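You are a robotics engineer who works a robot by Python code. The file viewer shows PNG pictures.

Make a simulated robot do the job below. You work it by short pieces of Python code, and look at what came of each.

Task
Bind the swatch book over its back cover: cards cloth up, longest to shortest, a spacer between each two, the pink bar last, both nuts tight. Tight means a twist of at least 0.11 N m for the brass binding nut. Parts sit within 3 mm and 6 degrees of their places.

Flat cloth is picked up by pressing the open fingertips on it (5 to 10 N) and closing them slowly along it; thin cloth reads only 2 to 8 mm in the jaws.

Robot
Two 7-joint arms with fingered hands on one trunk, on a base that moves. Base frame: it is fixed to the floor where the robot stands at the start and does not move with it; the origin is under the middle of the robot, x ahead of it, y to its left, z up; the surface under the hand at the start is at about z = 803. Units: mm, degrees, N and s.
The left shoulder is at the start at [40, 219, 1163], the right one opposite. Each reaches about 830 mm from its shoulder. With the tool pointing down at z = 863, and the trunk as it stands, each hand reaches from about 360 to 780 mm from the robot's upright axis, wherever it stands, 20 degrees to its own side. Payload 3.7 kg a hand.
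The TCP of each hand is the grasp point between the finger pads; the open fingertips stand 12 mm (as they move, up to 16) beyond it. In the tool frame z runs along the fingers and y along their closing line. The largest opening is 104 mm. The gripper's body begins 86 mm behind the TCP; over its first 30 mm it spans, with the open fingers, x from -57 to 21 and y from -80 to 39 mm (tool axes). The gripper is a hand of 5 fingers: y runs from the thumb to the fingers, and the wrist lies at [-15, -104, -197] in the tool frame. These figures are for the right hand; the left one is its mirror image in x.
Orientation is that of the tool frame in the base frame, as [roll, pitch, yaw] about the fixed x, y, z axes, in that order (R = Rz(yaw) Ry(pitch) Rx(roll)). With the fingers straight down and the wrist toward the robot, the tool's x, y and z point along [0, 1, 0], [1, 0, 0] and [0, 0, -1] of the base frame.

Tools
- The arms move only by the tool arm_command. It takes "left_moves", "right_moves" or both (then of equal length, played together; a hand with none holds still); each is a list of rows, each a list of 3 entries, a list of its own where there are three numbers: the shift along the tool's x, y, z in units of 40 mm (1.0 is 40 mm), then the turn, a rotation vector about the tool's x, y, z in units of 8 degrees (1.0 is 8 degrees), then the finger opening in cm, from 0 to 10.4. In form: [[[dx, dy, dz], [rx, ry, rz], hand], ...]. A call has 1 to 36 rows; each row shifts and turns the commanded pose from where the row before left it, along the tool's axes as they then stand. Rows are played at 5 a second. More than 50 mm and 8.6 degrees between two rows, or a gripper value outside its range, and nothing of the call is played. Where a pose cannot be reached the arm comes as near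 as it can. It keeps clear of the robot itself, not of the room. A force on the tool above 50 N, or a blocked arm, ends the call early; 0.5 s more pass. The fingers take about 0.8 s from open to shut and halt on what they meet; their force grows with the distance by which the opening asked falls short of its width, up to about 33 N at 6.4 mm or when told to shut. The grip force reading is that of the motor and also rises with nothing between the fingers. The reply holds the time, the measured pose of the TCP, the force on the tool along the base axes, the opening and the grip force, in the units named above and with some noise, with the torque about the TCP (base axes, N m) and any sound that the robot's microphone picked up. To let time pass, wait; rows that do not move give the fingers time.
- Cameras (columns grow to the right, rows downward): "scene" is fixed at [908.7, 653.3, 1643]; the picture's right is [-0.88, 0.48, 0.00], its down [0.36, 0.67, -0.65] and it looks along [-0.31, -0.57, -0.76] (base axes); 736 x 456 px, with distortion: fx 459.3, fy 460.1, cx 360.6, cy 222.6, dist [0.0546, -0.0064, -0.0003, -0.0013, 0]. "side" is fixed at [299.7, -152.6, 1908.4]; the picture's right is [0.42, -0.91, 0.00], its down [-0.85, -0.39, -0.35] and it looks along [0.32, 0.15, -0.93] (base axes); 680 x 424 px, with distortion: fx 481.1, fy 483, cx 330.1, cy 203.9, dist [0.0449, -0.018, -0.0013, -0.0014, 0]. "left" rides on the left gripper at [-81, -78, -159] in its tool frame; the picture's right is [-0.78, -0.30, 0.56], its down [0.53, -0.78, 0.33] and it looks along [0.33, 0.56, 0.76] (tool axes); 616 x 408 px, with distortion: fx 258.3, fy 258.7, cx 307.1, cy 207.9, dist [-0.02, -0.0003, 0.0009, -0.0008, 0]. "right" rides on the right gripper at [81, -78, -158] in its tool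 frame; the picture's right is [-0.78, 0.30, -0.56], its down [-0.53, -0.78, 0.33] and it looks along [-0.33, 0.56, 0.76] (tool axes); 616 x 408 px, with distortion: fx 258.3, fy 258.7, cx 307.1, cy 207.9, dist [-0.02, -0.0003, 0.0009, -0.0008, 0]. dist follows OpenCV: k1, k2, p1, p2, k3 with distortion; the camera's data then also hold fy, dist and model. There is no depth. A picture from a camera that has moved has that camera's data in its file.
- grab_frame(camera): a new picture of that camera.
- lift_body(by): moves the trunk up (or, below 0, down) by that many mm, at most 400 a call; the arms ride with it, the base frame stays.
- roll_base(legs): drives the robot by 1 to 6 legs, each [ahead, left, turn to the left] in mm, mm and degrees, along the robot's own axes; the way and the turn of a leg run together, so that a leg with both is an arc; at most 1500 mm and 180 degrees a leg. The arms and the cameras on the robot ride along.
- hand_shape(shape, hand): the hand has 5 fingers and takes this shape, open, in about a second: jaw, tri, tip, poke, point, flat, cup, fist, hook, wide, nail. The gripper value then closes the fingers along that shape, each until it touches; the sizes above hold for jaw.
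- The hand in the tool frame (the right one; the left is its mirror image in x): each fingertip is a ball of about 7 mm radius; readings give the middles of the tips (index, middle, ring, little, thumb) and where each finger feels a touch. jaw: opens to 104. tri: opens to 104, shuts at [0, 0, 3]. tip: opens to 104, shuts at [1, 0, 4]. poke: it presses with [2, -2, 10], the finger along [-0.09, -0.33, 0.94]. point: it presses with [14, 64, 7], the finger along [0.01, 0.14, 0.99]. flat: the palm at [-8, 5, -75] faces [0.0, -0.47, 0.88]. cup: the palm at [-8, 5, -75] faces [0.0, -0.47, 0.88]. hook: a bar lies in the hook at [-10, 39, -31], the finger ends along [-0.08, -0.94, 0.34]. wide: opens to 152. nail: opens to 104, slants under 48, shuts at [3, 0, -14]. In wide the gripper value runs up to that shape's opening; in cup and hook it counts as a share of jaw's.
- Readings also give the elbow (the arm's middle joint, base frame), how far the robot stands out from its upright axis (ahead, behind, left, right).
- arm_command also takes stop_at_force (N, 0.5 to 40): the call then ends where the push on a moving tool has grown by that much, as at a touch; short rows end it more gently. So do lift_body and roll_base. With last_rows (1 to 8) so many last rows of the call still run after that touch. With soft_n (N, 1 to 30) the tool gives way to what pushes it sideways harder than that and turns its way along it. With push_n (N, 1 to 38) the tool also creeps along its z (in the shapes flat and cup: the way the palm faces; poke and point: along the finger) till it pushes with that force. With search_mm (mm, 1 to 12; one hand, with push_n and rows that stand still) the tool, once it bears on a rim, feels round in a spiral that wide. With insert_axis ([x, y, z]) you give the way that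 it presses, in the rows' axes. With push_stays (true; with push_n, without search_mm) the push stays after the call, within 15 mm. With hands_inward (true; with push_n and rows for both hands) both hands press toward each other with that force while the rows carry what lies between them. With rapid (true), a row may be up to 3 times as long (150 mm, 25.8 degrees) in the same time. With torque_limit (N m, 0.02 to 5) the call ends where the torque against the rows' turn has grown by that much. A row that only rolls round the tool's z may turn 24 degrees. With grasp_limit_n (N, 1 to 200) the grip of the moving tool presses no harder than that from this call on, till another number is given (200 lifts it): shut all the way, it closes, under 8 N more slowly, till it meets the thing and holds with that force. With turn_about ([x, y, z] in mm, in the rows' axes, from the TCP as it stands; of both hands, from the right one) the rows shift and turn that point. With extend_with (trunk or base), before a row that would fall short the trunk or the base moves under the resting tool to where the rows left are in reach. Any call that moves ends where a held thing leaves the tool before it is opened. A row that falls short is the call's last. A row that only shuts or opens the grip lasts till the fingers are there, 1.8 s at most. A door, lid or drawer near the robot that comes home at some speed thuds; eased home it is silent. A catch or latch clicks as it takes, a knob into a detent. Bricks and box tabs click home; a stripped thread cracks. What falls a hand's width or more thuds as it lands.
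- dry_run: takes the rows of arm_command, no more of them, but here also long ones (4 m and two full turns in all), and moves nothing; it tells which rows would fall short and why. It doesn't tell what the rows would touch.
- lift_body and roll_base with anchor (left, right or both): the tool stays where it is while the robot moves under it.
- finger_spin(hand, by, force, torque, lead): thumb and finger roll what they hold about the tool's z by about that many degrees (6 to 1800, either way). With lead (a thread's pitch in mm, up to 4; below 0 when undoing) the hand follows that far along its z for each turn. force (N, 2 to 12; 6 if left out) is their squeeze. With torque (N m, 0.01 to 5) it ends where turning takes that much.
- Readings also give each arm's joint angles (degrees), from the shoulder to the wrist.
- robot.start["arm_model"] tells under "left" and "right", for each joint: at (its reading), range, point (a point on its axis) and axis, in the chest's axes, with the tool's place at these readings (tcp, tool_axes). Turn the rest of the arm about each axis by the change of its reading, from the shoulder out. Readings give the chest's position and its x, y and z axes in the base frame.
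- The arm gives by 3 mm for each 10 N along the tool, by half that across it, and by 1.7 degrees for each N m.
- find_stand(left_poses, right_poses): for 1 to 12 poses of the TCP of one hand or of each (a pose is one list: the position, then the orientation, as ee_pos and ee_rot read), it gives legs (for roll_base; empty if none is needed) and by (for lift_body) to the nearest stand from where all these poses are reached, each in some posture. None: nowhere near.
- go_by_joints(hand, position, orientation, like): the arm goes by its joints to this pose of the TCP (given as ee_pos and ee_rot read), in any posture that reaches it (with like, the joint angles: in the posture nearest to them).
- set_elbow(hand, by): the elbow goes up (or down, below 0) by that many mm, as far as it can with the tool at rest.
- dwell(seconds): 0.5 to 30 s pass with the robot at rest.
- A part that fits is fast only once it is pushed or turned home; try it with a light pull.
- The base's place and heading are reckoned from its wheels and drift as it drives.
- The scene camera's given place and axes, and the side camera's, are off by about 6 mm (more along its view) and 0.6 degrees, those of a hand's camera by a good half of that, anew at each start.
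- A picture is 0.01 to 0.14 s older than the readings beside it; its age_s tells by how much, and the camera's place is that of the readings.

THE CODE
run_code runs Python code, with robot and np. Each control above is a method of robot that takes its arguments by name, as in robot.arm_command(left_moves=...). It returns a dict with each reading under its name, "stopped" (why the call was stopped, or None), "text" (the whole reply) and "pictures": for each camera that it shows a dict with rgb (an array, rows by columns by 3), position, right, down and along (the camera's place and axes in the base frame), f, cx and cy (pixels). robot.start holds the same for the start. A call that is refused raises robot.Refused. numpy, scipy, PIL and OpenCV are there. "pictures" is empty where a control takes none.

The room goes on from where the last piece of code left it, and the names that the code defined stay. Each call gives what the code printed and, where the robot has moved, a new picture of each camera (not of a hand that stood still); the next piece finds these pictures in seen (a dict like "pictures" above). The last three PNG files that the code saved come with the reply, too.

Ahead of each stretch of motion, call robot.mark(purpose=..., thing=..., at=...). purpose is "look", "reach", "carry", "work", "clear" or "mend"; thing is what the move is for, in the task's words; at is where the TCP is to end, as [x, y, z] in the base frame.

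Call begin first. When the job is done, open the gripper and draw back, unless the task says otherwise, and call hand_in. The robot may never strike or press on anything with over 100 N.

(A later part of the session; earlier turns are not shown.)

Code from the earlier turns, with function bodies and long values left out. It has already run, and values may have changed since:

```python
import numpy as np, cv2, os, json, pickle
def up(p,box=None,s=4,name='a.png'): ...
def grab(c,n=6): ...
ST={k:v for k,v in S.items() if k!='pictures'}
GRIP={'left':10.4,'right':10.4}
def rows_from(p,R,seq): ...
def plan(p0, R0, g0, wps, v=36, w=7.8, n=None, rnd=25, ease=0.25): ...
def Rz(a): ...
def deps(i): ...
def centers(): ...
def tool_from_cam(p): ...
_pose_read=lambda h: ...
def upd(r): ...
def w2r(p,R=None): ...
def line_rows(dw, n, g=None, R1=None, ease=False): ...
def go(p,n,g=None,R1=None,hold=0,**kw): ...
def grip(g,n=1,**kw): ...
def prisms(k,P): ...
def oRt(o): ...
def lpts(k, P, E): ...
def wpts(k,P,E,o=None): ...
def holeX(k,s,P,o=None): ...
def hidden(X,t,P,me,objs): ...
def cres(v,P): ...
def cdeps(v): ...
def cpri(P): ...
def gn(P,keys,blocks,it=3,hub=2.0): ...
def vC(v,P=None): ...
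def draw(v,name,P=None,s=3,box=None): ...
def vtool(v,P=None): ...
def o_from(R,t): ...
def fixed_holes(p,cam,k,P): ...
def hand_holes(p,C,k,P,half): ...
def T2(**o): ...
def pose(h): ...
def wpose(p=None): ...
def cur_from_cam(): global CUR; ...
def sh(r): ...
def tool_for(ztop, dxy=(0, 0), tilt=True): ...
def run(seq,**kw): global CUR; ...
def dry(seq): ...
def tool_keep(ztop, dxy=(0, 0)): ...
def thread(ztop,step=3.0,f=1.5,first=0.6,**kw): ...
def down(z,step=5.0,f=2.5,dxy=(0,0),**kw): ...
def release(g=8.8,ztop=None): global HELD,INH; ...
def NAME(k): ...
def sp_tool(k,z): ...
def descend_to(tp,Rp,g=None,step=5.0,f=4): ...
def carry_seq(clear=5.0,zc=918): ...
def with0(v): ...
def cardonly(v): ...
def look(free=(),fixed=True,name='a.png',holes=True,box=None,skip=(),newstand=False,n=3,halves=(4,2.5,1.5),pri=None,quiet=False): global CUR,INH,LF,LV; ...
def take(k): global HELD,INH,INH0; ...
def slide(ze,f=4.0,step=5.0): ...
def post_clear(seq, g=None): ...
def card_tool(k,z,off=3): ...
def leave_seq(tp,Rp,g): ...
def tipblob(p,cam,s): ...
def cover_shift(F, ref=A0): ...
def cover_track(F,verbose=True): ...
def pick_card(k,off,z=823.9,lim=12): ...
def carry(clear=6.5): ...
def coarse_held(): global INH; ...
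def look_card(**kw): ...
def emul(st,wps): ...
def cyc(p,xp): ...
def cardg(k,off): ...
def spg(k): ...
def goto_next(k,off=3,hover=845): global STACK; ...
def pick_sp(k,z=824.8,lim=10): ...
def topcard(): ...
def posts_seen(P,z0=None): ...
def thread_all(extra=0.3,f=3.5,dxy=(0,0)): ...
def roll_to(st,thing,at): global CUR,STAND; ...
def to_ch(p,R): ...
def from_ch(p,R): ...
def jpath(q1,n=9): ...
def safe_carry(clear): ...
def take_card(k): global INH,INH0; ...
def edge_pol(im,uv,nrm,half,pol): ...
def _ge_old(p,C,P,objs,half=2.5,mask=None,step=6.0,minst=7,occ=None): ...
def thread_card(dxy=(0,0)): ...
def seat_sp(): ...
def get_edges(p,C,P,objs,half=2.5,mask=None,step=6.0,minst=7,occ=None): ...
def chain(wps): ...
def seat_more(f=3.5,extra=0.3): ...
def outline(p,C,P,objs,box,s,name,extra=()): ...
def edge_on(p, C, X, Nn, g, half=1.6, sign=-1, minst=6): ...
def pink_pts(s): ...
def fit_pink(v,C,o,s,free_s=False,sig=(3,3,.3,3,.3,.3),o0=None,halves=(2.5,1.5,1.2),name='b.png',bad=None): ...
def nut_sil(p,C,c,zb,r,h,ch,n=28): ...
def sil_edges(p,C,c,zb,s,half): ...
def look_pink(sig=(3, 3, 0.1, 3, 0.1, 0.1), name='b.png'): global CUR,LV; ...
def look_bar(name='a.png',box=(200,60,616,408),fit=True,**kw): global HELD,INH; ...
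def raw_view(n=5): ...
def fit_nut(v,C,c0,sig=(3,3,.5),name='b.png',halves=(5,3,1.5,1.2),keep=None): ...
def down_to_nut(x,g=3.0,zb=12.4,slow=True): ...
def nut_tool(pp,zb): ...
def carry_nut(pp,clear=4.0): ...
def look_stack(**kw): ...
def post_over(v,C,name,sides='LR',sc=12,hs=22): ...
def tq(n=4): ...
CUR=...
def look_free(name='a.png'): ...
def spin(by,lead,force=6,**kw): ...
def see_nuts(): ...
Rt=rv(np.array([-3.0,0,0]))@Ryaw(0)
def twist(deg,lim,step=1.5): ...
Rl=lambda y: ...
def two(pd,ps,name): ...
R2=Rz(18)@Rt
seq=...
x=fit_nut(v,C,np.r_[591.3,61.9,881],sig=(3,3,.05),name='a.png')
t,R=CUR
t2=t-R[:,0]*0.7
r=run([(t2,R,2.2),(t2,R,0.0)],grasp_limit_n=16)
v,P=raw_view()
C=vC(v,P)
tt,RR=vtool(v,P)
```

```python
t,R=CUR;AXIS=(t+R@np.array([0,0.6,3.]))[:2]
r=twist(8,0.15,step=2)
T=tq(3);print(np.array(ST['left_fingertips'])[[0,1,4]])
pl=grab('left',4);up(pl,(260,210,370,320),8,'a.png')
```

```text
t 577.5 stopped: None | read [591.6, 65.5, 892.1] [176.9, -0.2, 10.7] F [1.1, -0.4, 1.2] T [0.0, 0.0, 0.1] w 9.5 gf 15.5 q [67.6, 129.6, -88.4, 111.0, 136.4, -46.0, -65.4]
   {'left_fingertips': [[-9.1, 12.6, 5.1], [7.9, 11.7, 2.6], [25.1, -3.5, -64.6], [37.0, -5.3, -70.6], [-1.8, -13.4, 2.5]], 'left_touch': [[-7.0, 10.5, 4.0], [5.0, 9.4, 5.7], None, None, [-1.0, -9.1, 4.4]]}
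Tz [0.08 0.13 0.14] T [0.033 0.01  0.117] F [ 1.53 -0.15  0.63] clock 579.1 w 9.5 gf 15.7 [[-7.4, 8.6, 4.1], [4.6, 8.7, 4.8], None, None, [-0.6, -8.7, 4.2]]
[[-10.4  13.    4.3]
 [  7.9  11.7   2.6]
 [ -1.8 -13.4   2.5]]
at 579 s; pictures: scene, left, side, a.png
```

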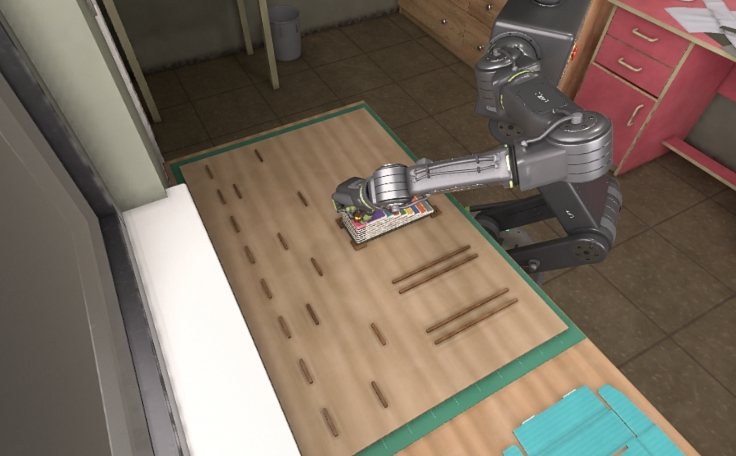

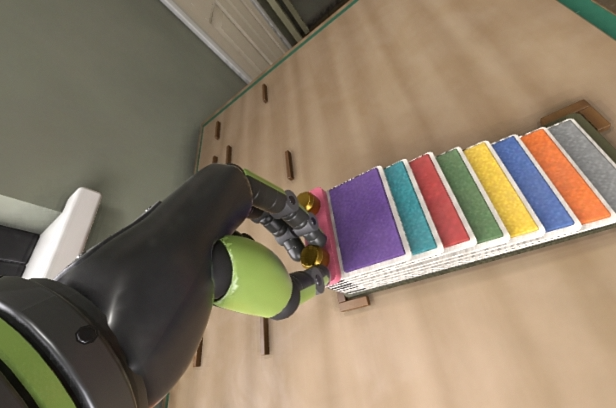

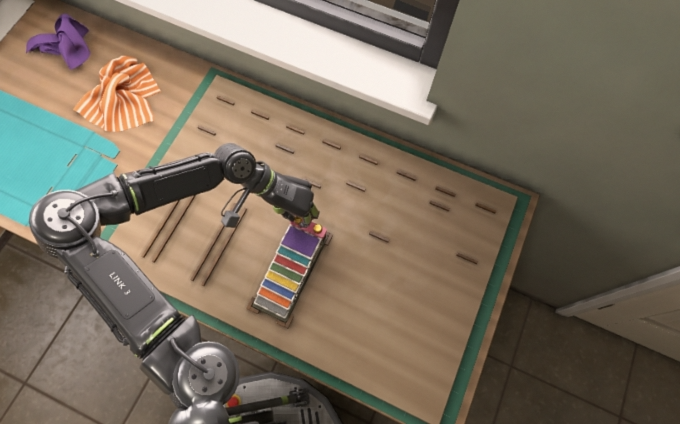

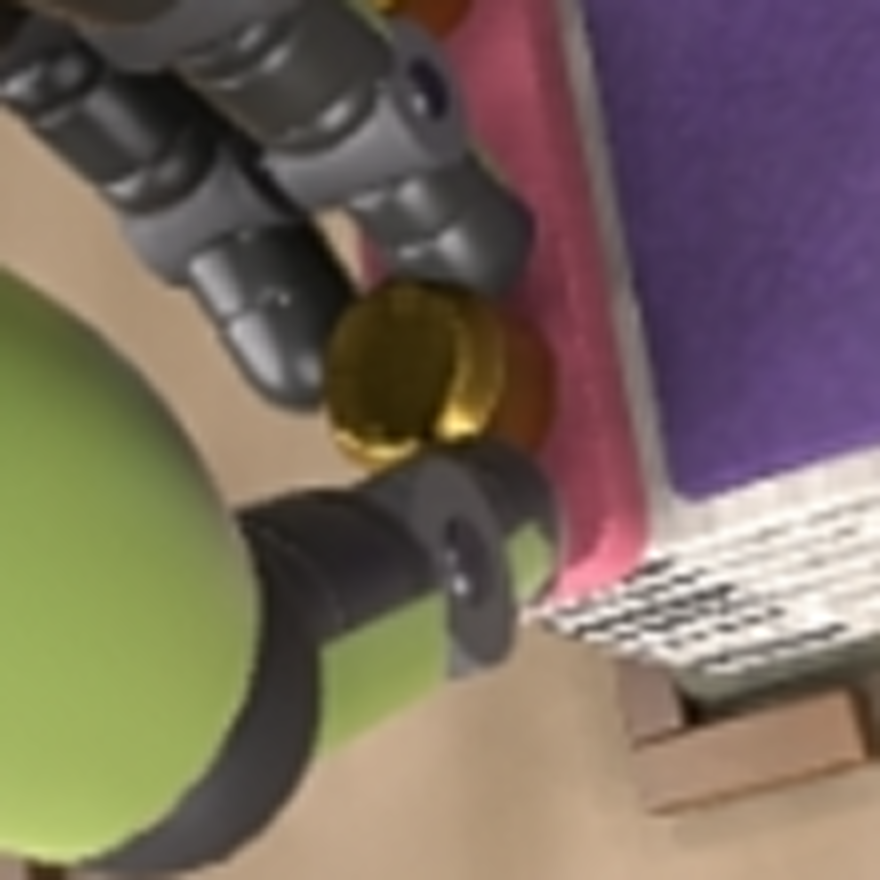

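```python
r=twist(7,0.15,step=1.75)
T=tq(4);print(np.array(ST['left_fingertips'])[[0,1,4]],r.get('sound'))
pl=grab('left',4);up(pl,(260,210,370,320),8,'a.png')
```

```text
t 580.4 stopped: None | read [592.2, 65.2, 892.4] [177.2, -0.2, 3.2] F [3.7, 1.3, -0.2] T [-0.02, 0.01, 0.01] w 7.6 gf 15.9 q [68.7, 127.2, -88.3, 107.7, 137.8, -52.0, -72.2]
   {'left_fingertips': [[-8.9, 12.5, 4.4], [9.6, 6.7, 2.1], [25.1, -3.5, -64.6], [37.0, -5.3, -70.6], [4.6, -8.9, 0.9]], 'left_touch': [[-8.1, 9.3, 3.9], [4.6, 3.3, 7.6], None, None, [3.2, -6.3, 1.9]]}
Tz [0.03 0.04 0.09 0.06] T [-0.038 -0.028  0.055] F [ 3.99  1.23 -0.05] clock 582.4 w 6.3 gf 16.0 [[-7.6, 10.1, 3.4], [4.5, 4.6, 8.4], None, None, [3.1, -6.1, 1.8]]
[[-9.4 11.9  4.7]
 [ 8.8  8.3  1.6]
 [ 5.6 -9.1  2.5]] None
at 582 s; pictures: scene, left, side, a.png
```

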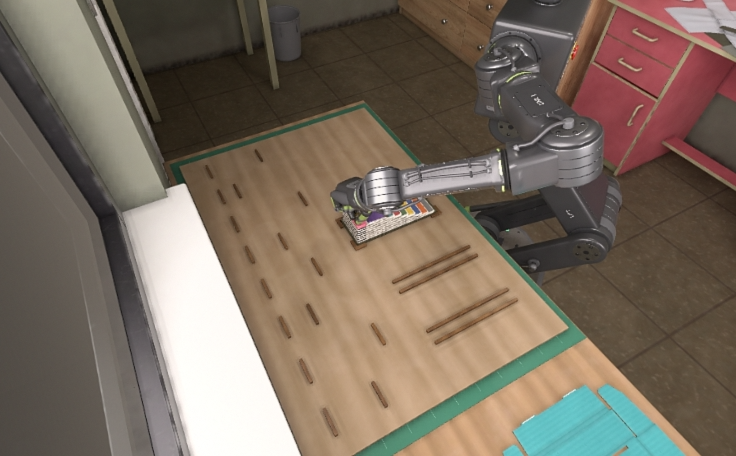

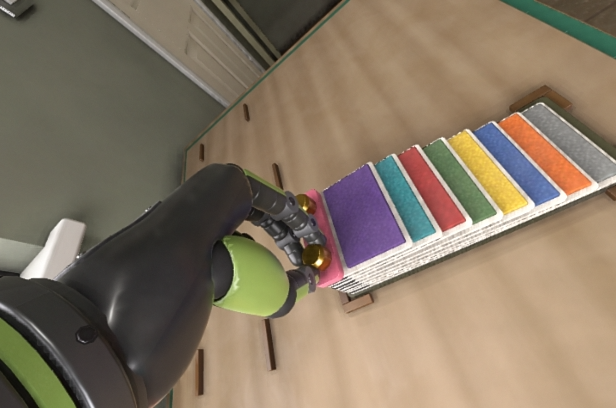

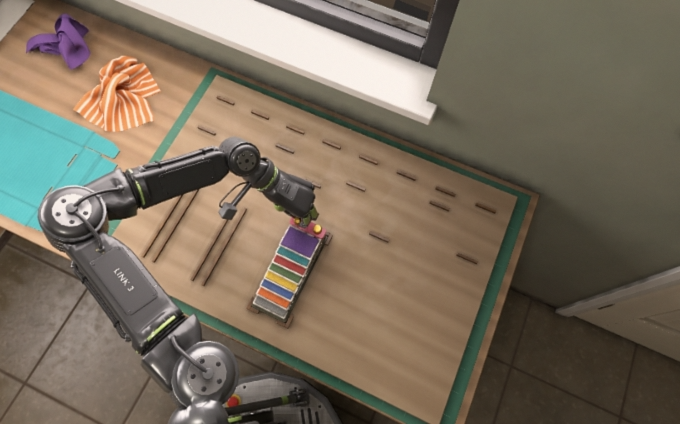

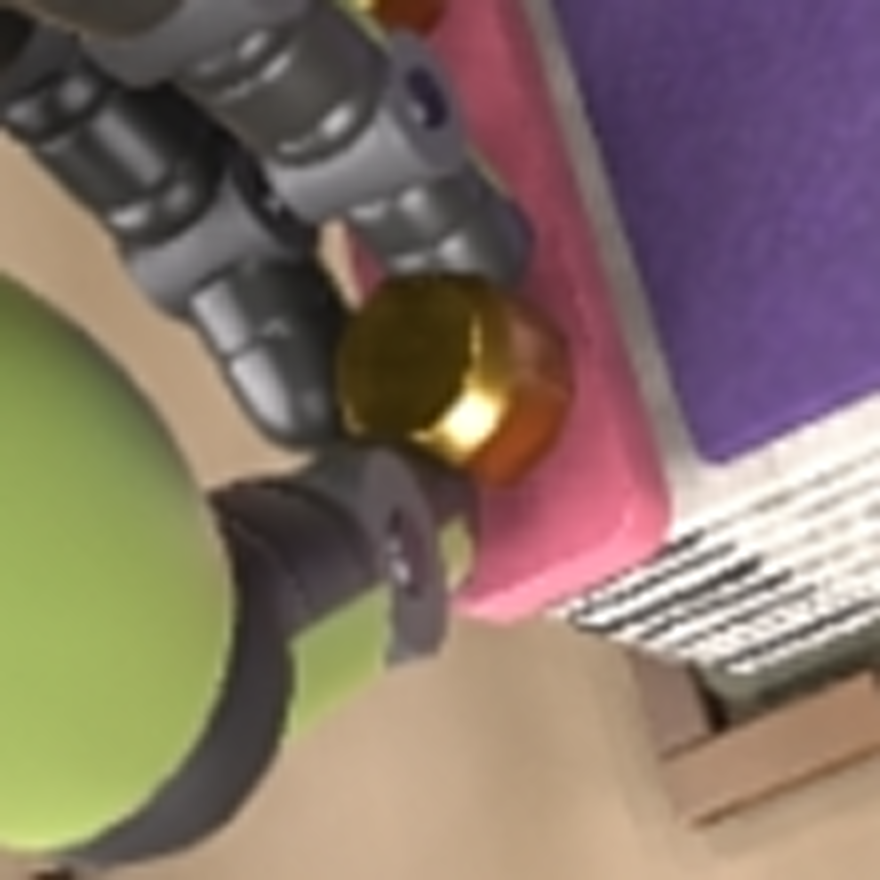

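```python
robot.mark(purpose='mend',thing='left brass binding nut (grip anew)',at=[591.5,61,891.5])
t,R=CUR
seq=[(t,R,2.0),(t,R,2.8),(t,Rz(4)@R,2.8),(t,Rz(9)@R,2.8)]
r=run(seq)
T0=tq(1)
v,P=raw_view();C=vC(v,P);tt,RR=vtool(v,P);print('tool',tt.round(2))
x=fit_nut(v,C,np.r_[591.3,61.5,881],sig=(3,3,.05),name='a.png');print('nut in tool',(RR.T@(x+[0,0,7]-tt)).round(2))
ps=grab('scene',6);pd=grab('side',6);two(pd,ps,'b.png')
```

```text
t 584.6 stopped: None | read [590.5, 65.5, 892.7] [177.0, -0.1, 12.3] F [0.4, -0.6, 0.2] T [-0.04, -0.01, -0.02] w 27.1 gf 0.1 q [66.6, 130.0, -88.5, 111.8, 136.5, -44.2, -64.4]
   {'left_fingertips': [[-7.7, 21.2, 4.2], [9.7, 21.9, 4.1], [24.9, -6.3, -55.3], [37.3, -7.6, -61.8], [-1.0, -21.6, 3.2]]}
Tz [0.01] T [0.02 0.01 0.01] F [ 0.06 -0.3  -0.22] clock 585.2 w 27.1 gf 0.1 None
tool [592.76  60.71 892.82]
nut base [592.4   58.42 881.  ] sd [0.11 0.09 0.05] n 28 rms 0.36
nut in tool [-0.84  1.91  4.93]
at 585 s; pictures: scene, left, side, a.png, b.png
```

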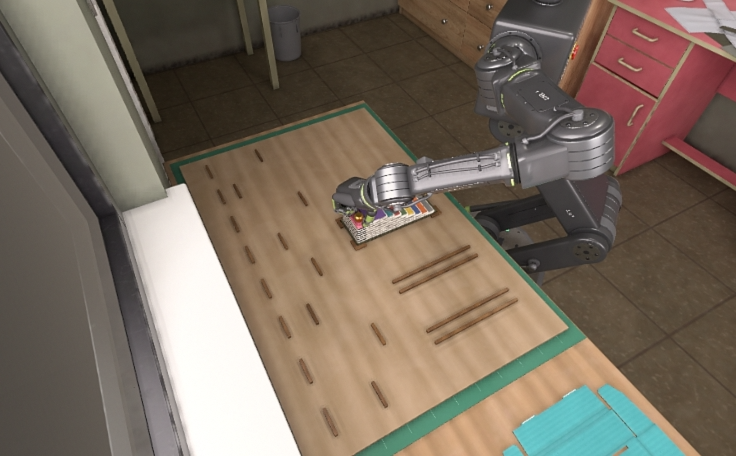

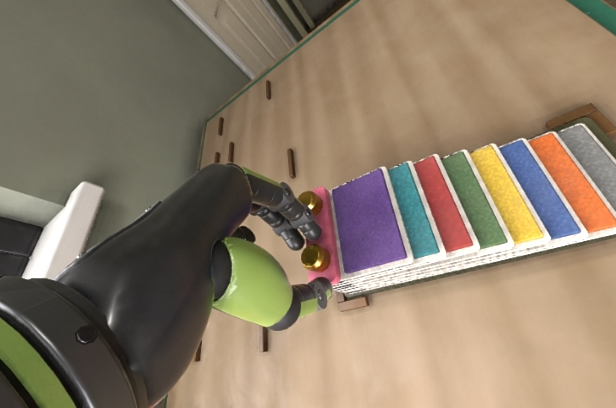

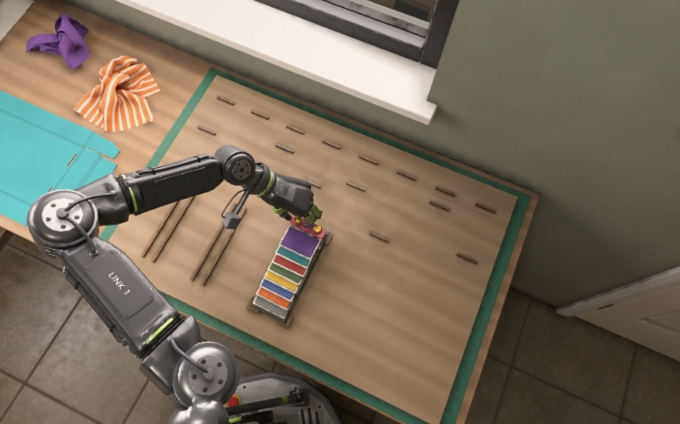

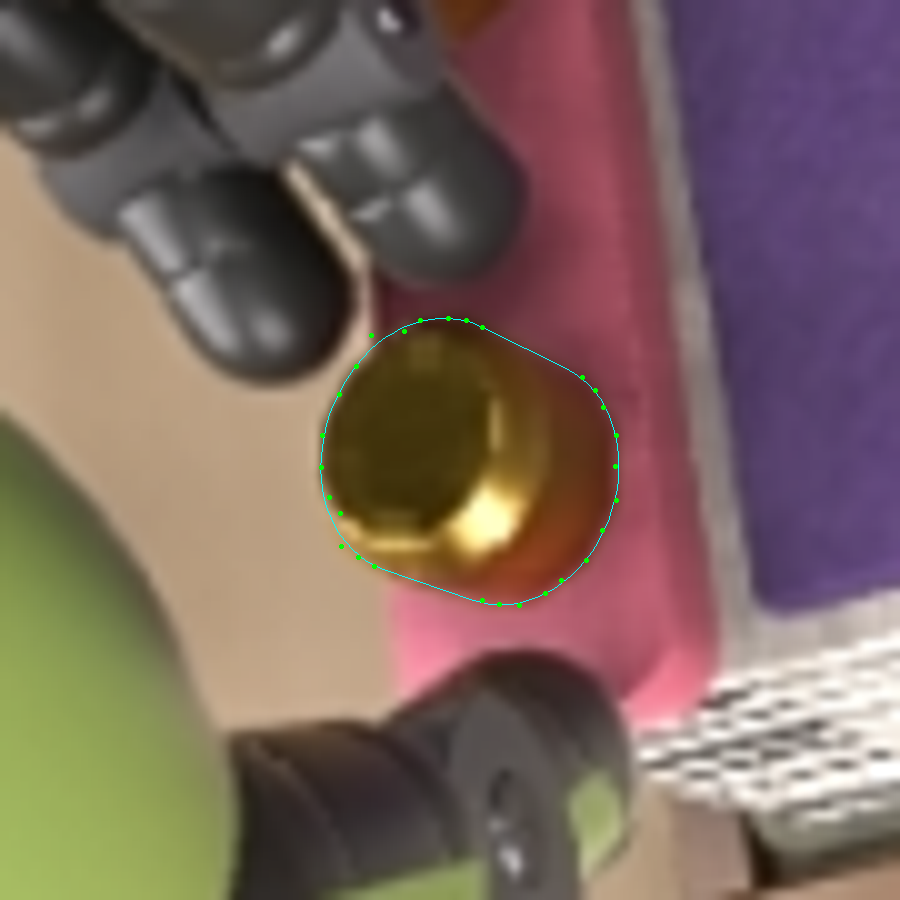

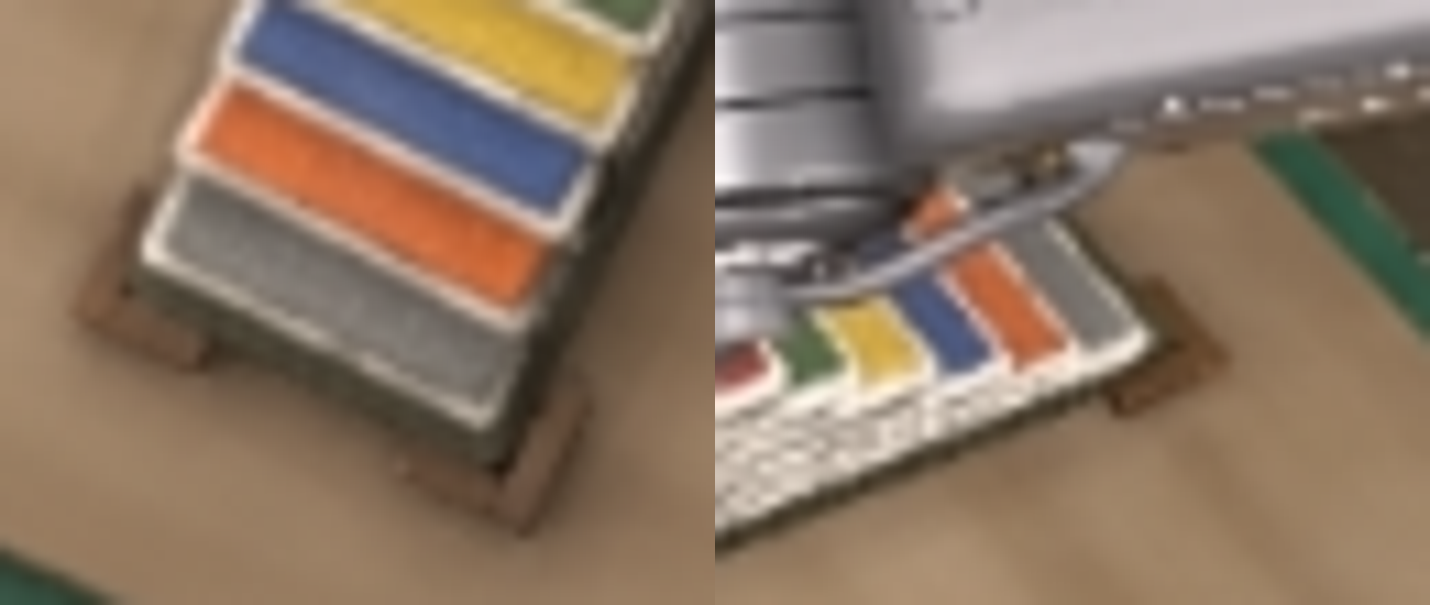

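```python
robot.mark(purpose='work',thing='left brass binding nut',at=[591.5,59.4,892])
t,R=CUR;t2=t-R[:,0]*1.2+R[:,1]*1.2+[0,0,-0.7]
r=run([(t2,R,2.2),(t2,R,0.0)],grasp_limit_n=24)
T0=tq(2);print(np.array(ST['left_fingertips'])[[0,1,4]])
v,P=raw_view();C=vC(v,P);tt,RR=vtool(v,P);print('tool',tt.round(2))
up(v['full'],(260,210,370,320),8,'a.png')
```

```text
t 587.0 stopped: None | read [590.6, 65.5, 891.6] [177.2, -0.1, 12.1] F [-0.7, -0.2, -0.2] T [0.07, -0.02, -0.04] w 11.2 gf 23.7 q [66.4, 129.9, -88.5, 112.0, 136.3, -43.9, -64.2]
   {'left_fingertips': [[-8.5, 11.3, 4.3], [9.8, 9.7, 3.0], [25.3, -7.2, -62.4], [35.8, -8.3, -65.9], [1.2, -14.5, 2.0]], 'left_touch': [[-5.6, 7.5, 3.5], [5.1, 6.8, 9.1], None, None, [-1.8, -17.0, 9.7]]}
Tz [-0.03 -0.01] T [ 0.005 -0.01  -0.02 ] F [-0.9 -0.1  0.2] clock 588.0 w 10.1 gf 23.5 [[-7.5, 7.9, 3.3], [5.2, 5.3, 6.5], None, None, [0.0, -8.6, 1.7]]
[[ -9.   10.9   3.7]
 [ 10.5   6.7   1.6]
 [  2.2 -12.9   1.6]]
tool [590.5   59.65 890.8 ]
at 588 s; pictures: scene, left, side, a.png
```

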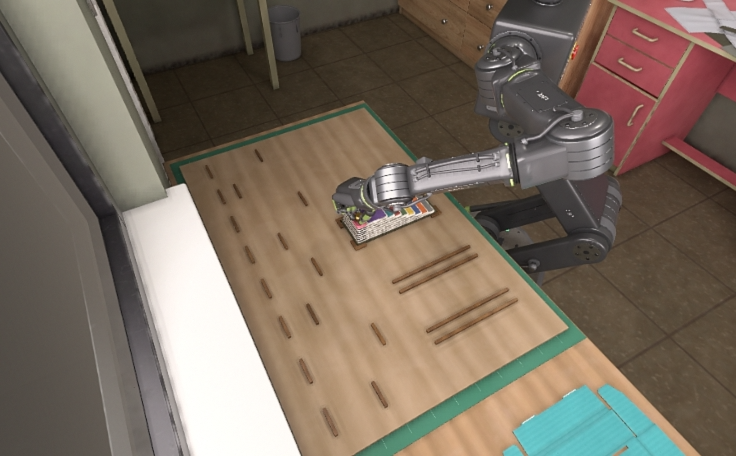

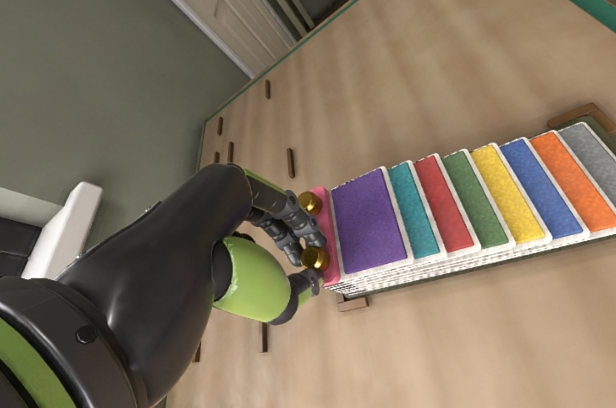

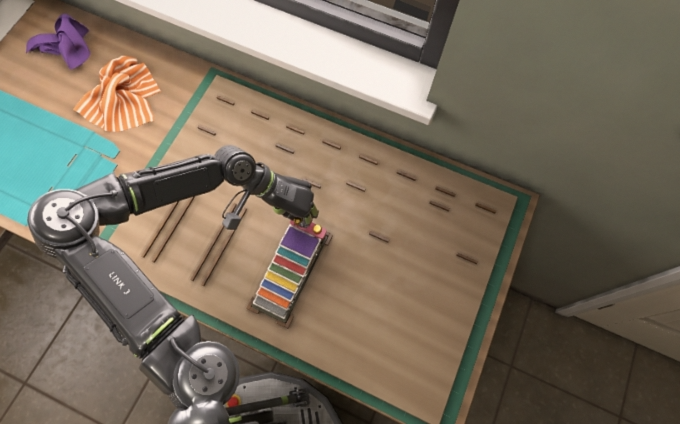

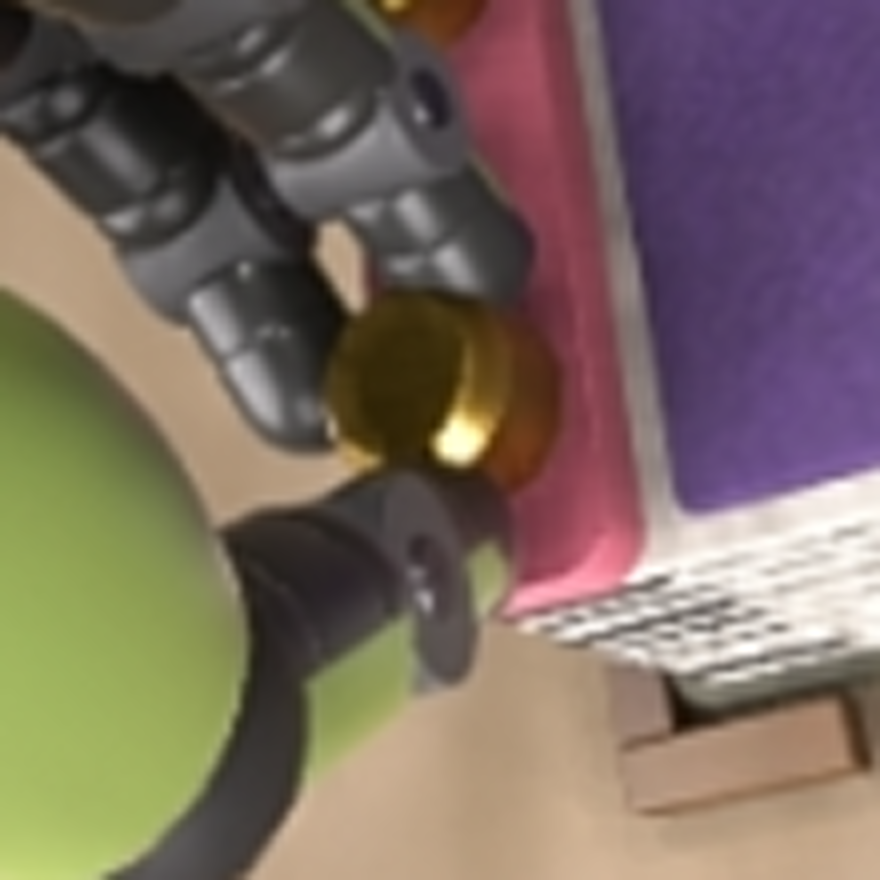

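```python
t,R=CUR;AXIS=(t+R@np.array([-0.3,0.3,3.]))[:2]
r=twist(14,0.15,step=2)
T=tq(3);print(np.array(ST['left_fingertips'])[[0,1,4]],r.get('sound'))
pl=grab('left',4);up(pl,(260,210,370,320),8,'a.png')
```

```text
t 590.0 stopped: None | read [594.1, 65.8, 891.8] [176.9, -0.5, -1.7] F [7.4, 1.9, 0.6] T [-0.08, 0.02, 0.05] w 5.5 gf 24.1 q [70.4, 125.7, -88.4, 105.7, 137.8, -56.1, -75.9]
   {'left_fingertips': [[-6.9, 14.3, 4.6], [10.1, -2.9, -2.7], [25.0, -4.1, -65.9], [36.7, -4.8, -69.0], [1.2, -10.5, 1.7]], 'left_touch': [[-6.3, 11.0, 3.9], [5.3, -0.8, 2.5], None, None, [-0.3, -6.9, 0.8]]}
Tz [0.17 0.14 0.04] T [-0.103 -0.027  0.117] F [8.13 1.78 0.07] clock 591.5 w 4.8 gf 23.8 [[-7.2, 11.2, 4.3], [5.2, 1.6, 1.5], None, None, [0.8, -6.6, 0.8]]
[[ -7.1  13.5   4.7]
 [  9.3  -3.1  -1.3]
 [  1.  -10.    1.8]] None
at 592 s; pictures: scene, left, side, a.png
```

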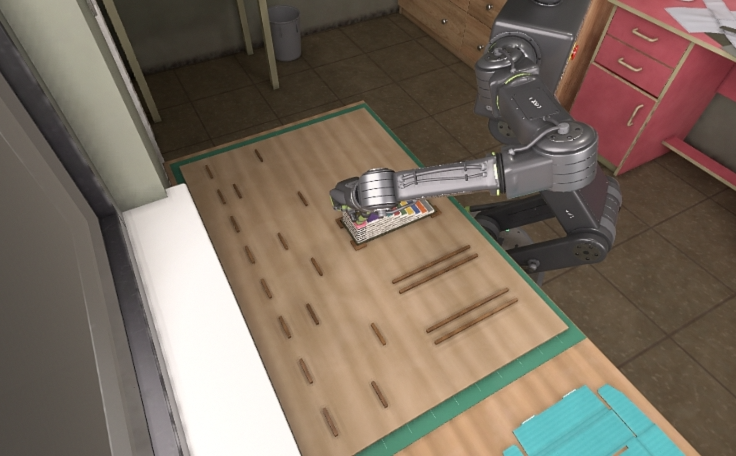

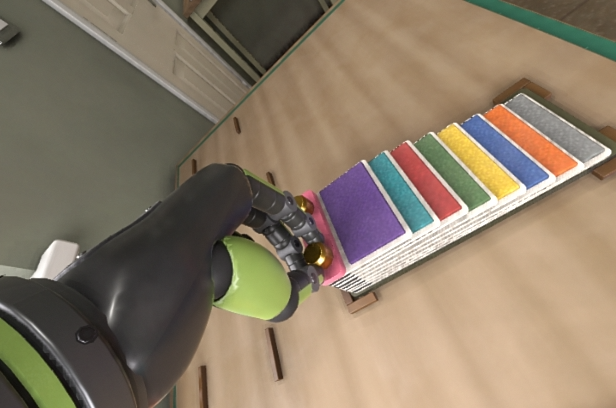

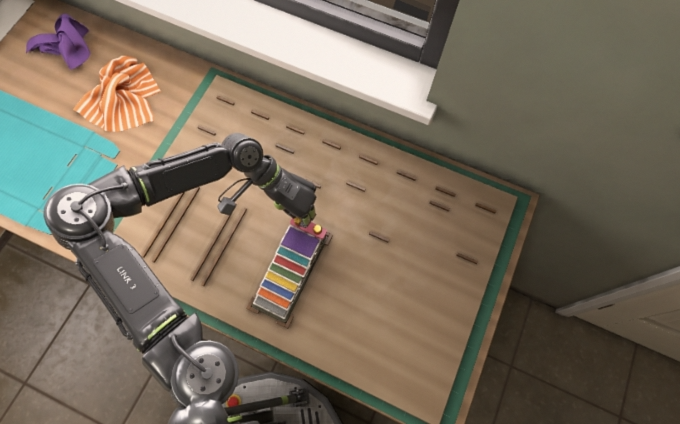

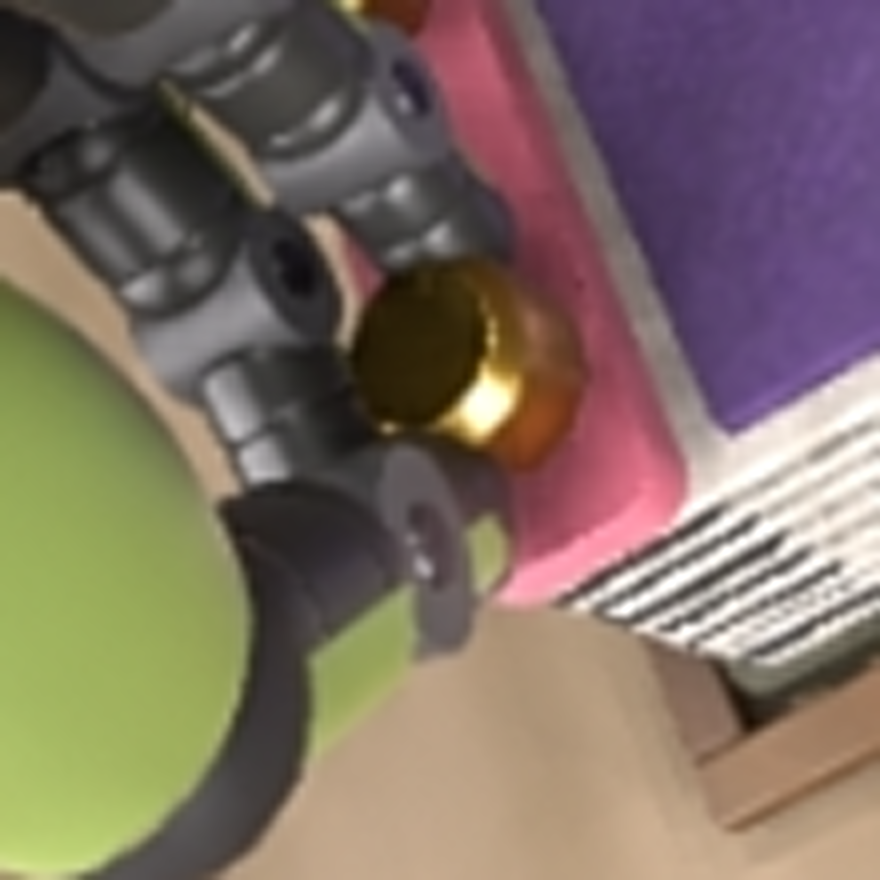

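```python
T=tq(4);print(np.array(ST['left_fingertips'])[[0,1,4]])
v,P=raw_view();C=vC(v,P);tt,RR=vtool(v,P);print('tool',tt.round(2))
x=fit_nut(v,C,np.r_[590.3,58.5,881],sig=(3,3,.05),name='a.png');print('nut in tool',(RR.T@(x+[0,0,7]-tt)).round(2))
```

```text
Tz [0.12 0.13 0.16 0.2 ] T [-0.093 -0.04   0.153] F [7.68 2.25 0.1 ] clock 593.6 w 4.0 gf 23.7 [[-9.1, 9.7, 3.8], [5.9, 0.1, 0.6], None, None, [0.6, -5.0, 1.1]]
[[ -9.6  13.    5.5]
 [  9.3  -3.1  -1.3]
 [  2.3 -10.8   1.3]]
tool [593.84  60.29 891.95]
nut base [589.89  58.04 881.  ] sd [0.13 0.14 0.05] n 15 rms 0.24
nut in tool [-3.91  2.14  4.05]
at 594 s; pictures: scene, side, a.png
```

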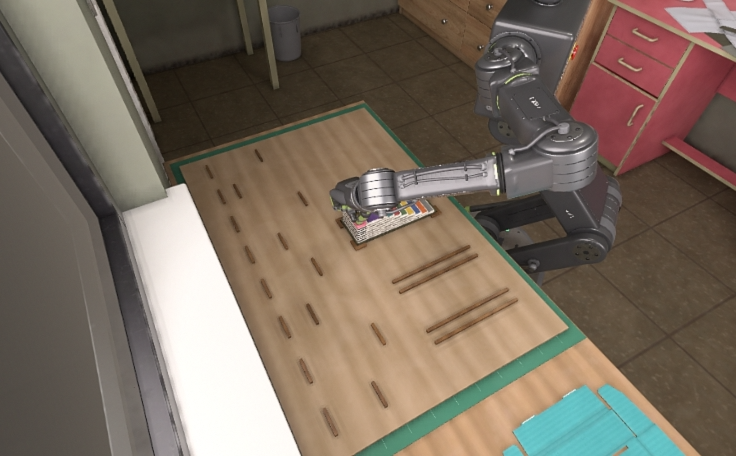

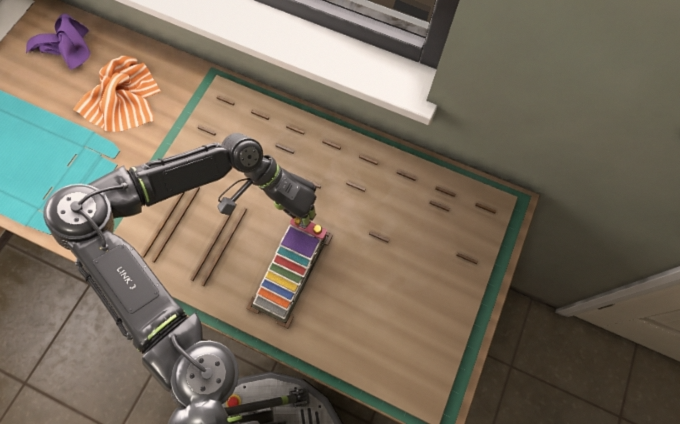

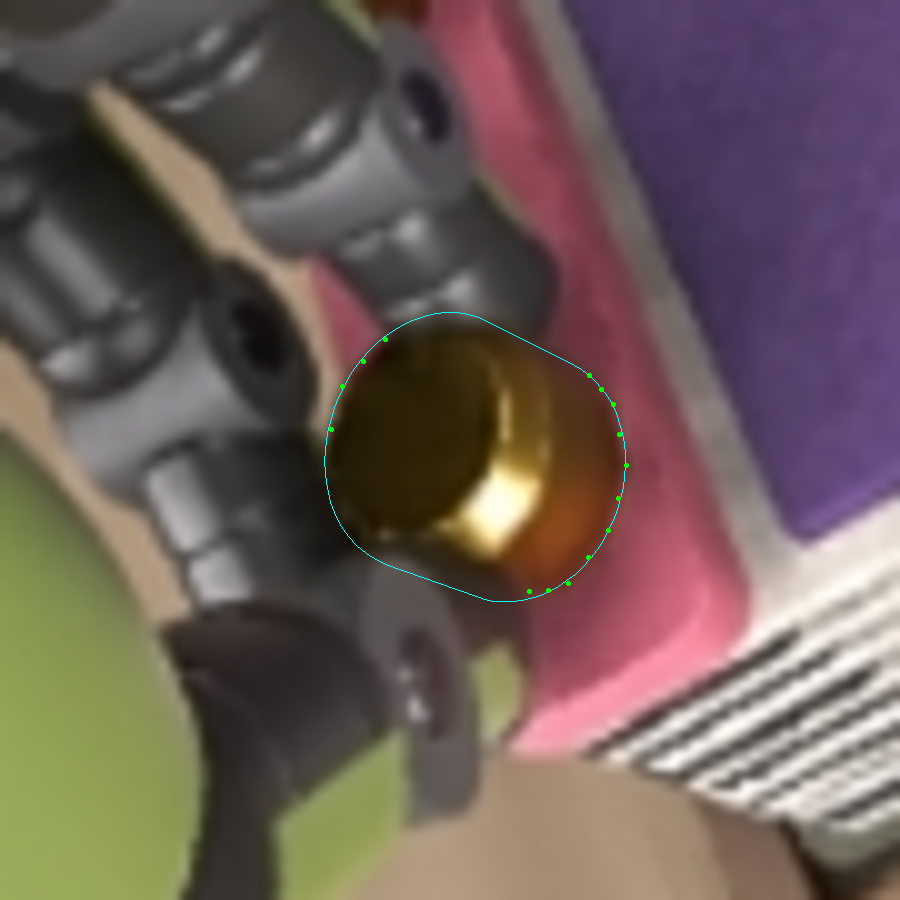

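```python
T=tq(4);print(np.array(ST['left_fingertips'])[[0,1,4]])
v,P=raw_view();C=vC(v,P);tt,RR=vtool(v,P);print('tool',tt.round(2))
x=fit_nut(v,C,np.r_[590.0,58.1,881],sig=(3,3,.05),name='a.png');print('nut in tool',(RR.T@(x+[0,0,7]-tt)).round(2))
```

```text
Tz [0.21 0.22 0.21 0.15] T [-0.075 -0.05   0.198] F [8.32 1.97 0.35] clock 595.6 w 4.5 gf 23.8 [[-8.9, 10.4, 4.0], [4.6, 1.3, 1.4], None, None, [0.4, -5.8, 0.6]]
[[ -9.8  13.1   4.7]
 [ 10.2  -2.5  -0.1]
 [  1.9 -10.2   1.3]]
tool [593.98  60.27 891.92]
nut base [589.47  58.02 881.  ] sd [0.13 0.13 0.05] n 17 rms 0.32
nut in tool [-4.48  2.14  4.02]
at 596 s; pictures: scene, side, a.png
```

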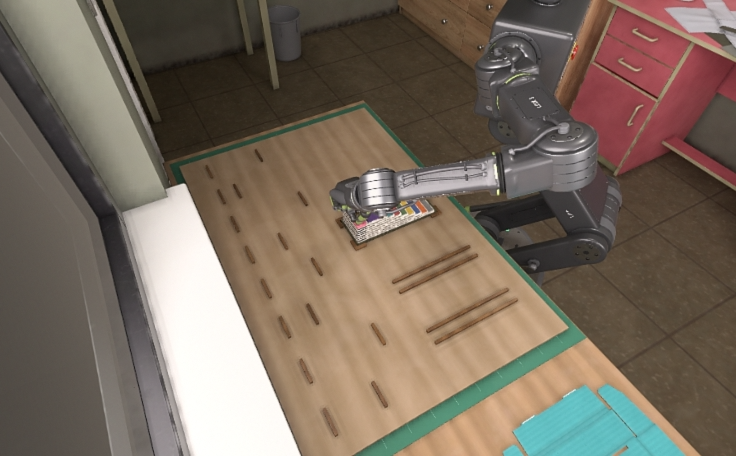

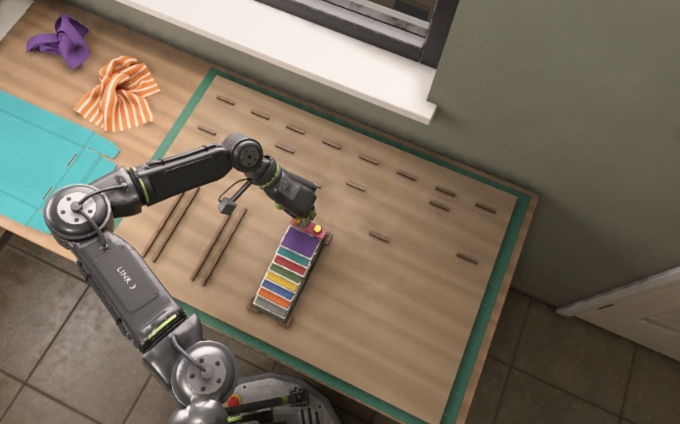

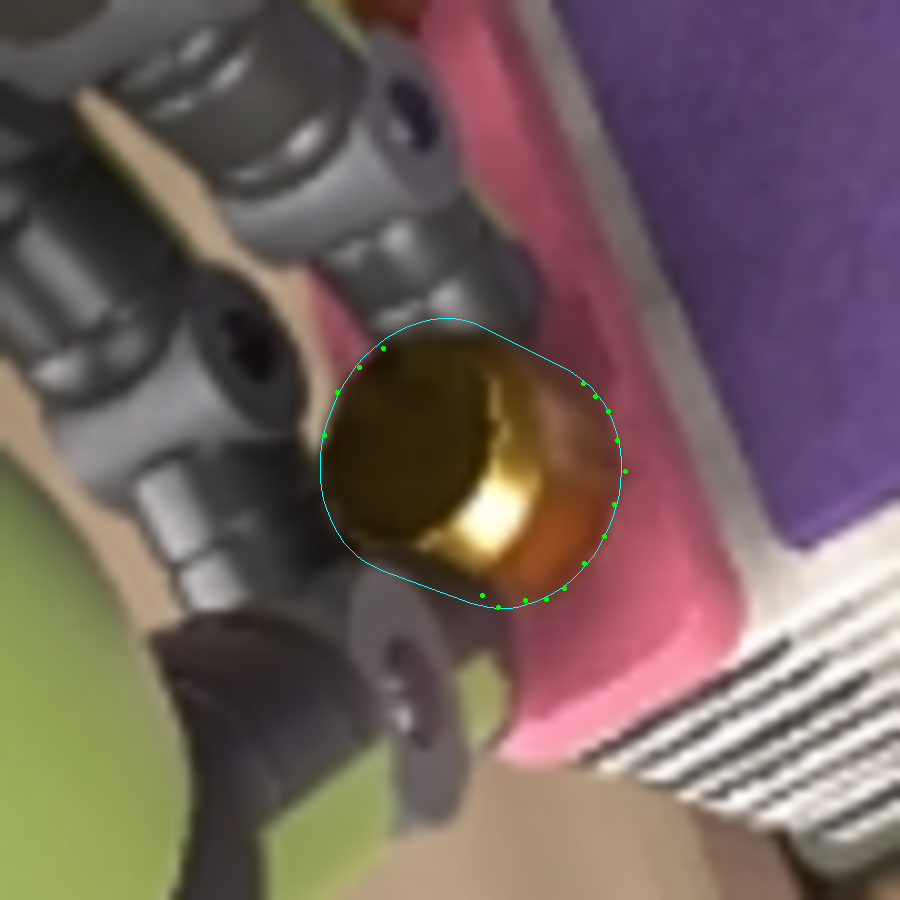

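```python
print([k for k in ST if 'sound' in k or 'hear' in k or 'micro' in k])
t,R=CUR
robot.mark(purpose='clear',thing='left brass binding nut',at=[591,59,912])
t1=t+np.array([1.2,0,0.3])
r=run([(t1,R,2.0),(t1,R,2.8),(t1,R,2.8)])
print(r['text'][-300:])
v,P=raw_view();C=vC(v,P);tt,RR=vtool(v,P);print('tool',tt.round(2))
x=fit_nut(v,C,np.r_[590.3,58.3,881],sig=(3,3,.05),name='a.png');print('nut in tool',(RR.T@(x+[0,0,7]-tt)).round(2))
```

```text
[]
t 597.3 stopped: None | read [591.3, 64.2, 893.5] [177.1, 0.0, -1.8] F [0.3, -1.1, 0.0] T [-0.01, 0.04, -0.02] w 28.0 gf 0.0 q [70.2, 125.4, -88.4, 105.6, 137.8, -56.4, -75.7]
   {'left_mean force': [0.09, 0.33, 0.3], 'left_fingertips': [[-9.6, 21.7, 3.7], [9.5, 21.4, 3.9], [25.1, -8.5, -57.1], [35.6, -7.8, -61.7], [1.2, -21.4, 3.7]]}
w a turn about the tool's z of: [140.0, -80.0]
trunk travel left (down, up): [-346.0, 125.0]
robot x, y, heading: [31.8, -61.0, -54.9]
stands out: [537.0, 376.0, 670.0, 517.0]
chest position: [31.9, -55.9, 1110.1]
chest axes: [[0.5727, -0.8198, 0.0], [0.8198, 0.5727, -0.0011], [0.0009, 0.0006, 1.0]]
tool [591.27  59.74 890.91]
nut base [589.21  59.34 880.99] sd [0.11 0.11 0.05] n 28 rms 0.27
nut in tool [-2.05  0.33  2.94]
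at 597 s; pictures: scene, left, side, a.png
```

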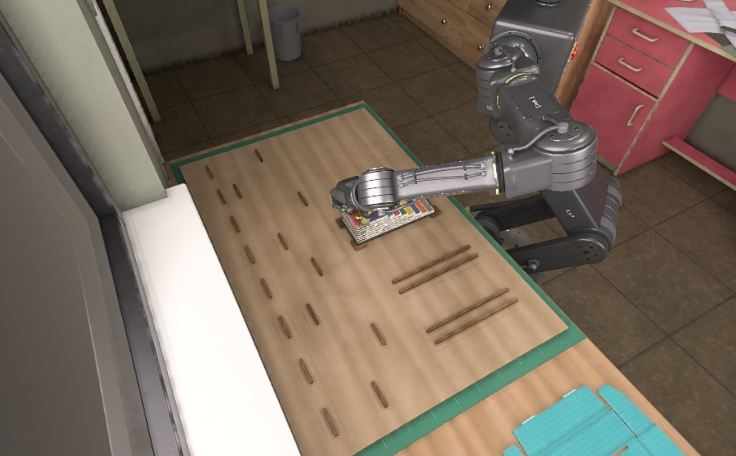

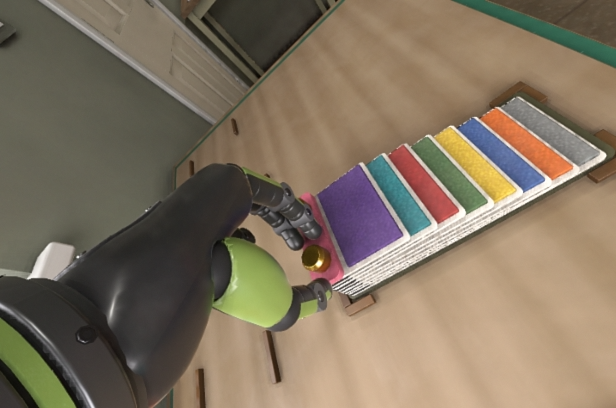

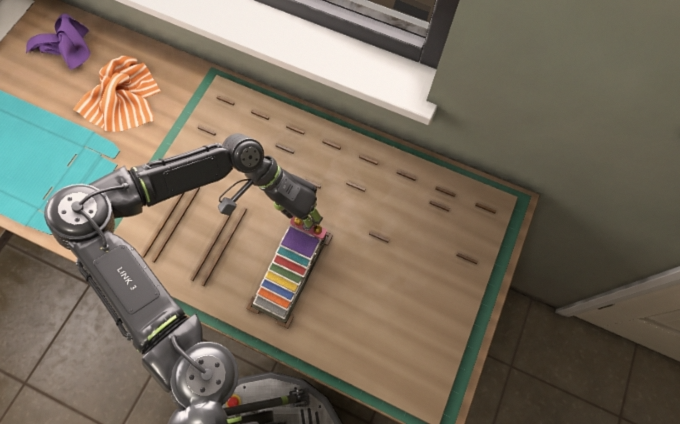

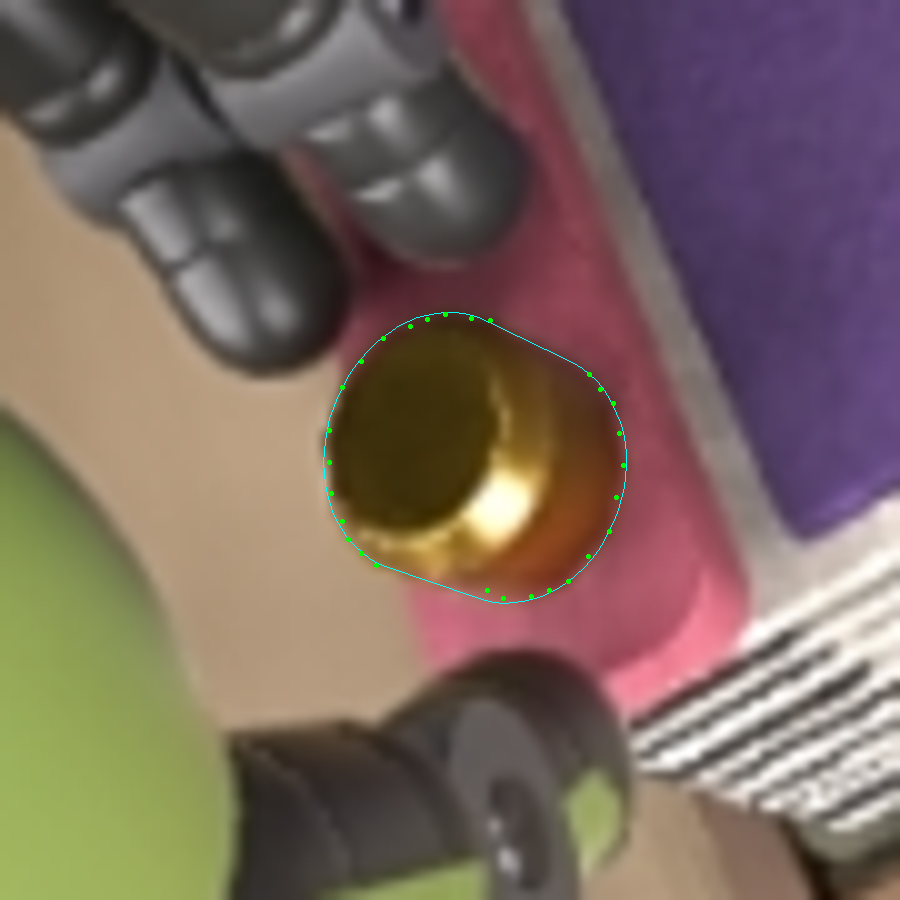

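```python
t,R=CUR;nl=t+R@np.array([-2.05,0.33,0]);nr=nl+np.array([-0.5,-48.05,0]);print(t,nr)
R3=Rz(14)@Rt
robot.mark(purpose='reach',thing='right brass binding nut',at=[float(nr[0]),float(nr[1]),892])
seq=plan(t,R,2.8,[((t[0]-0.5,t[1],916),R,2.8),((nr[0],nr[1],916),R3,2.8),((nr[0],nr[1],907),R3,2.8)],v=18,rnd=7)
txt=robot.dry_run(left_moves=rows_from(*CUR,seq))['text'].split('left fingertips')[0];print(len(seq),txt,np.array([s[0] for s in seq]).round(1))
if 'every row' in txt:
    r=run(seq)
    v,P=raw_view();C=vC(v,P);tt,RR=vtool(v,P);print('tool',tt.round(2))
    x=fit_nut(v,C,np.r_[589.8,10.5,881],sig=(3,3,.05),name='a.png');print('nut - tool',(x-tt).round(2))
```

```text
[591.17097369  58.73485584 891.16280315] [588.61072144  10.42705281 891.18007401]
6 every row is in reach
 [[591.   58.7 900.8]
 [590.6  55.7 915.2]
 [589.8  39.  916. ]
 [589.1  21.5 916. ]
 [588.6  10.5 912.8]
 [588.6  10.4 907. ]]
t 599.0 stopped: None | read [588.4, 16.4, 908.4] [177.0, 0.0, 14.1] F [-0.1, -0.2, -0.1] T [-0.01, -0.02, -0.04] w 27.8 gf 0.2 q [60.9, 127.5, -78.8, 117.2, 131.1, -39.8, -49.5]
   {'left_fingertips': [[-9.6, 21.7, 3.7], [9.5, 21.4, 3.9], [25.4, -6.9, -55.9], [35.6, -7.8, -61.7], [1.2, -21.4, 3.7]]}
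tool [588.08  11.74 907.  ]
nut base [588.7   11.79 881.  ] sd [0.11 0.1  0.05] n 26 rms 0.32
nut - tool [  0.62   0.05 -26.  ]
at 599 s; pictures: scene, left, side, a.png
```

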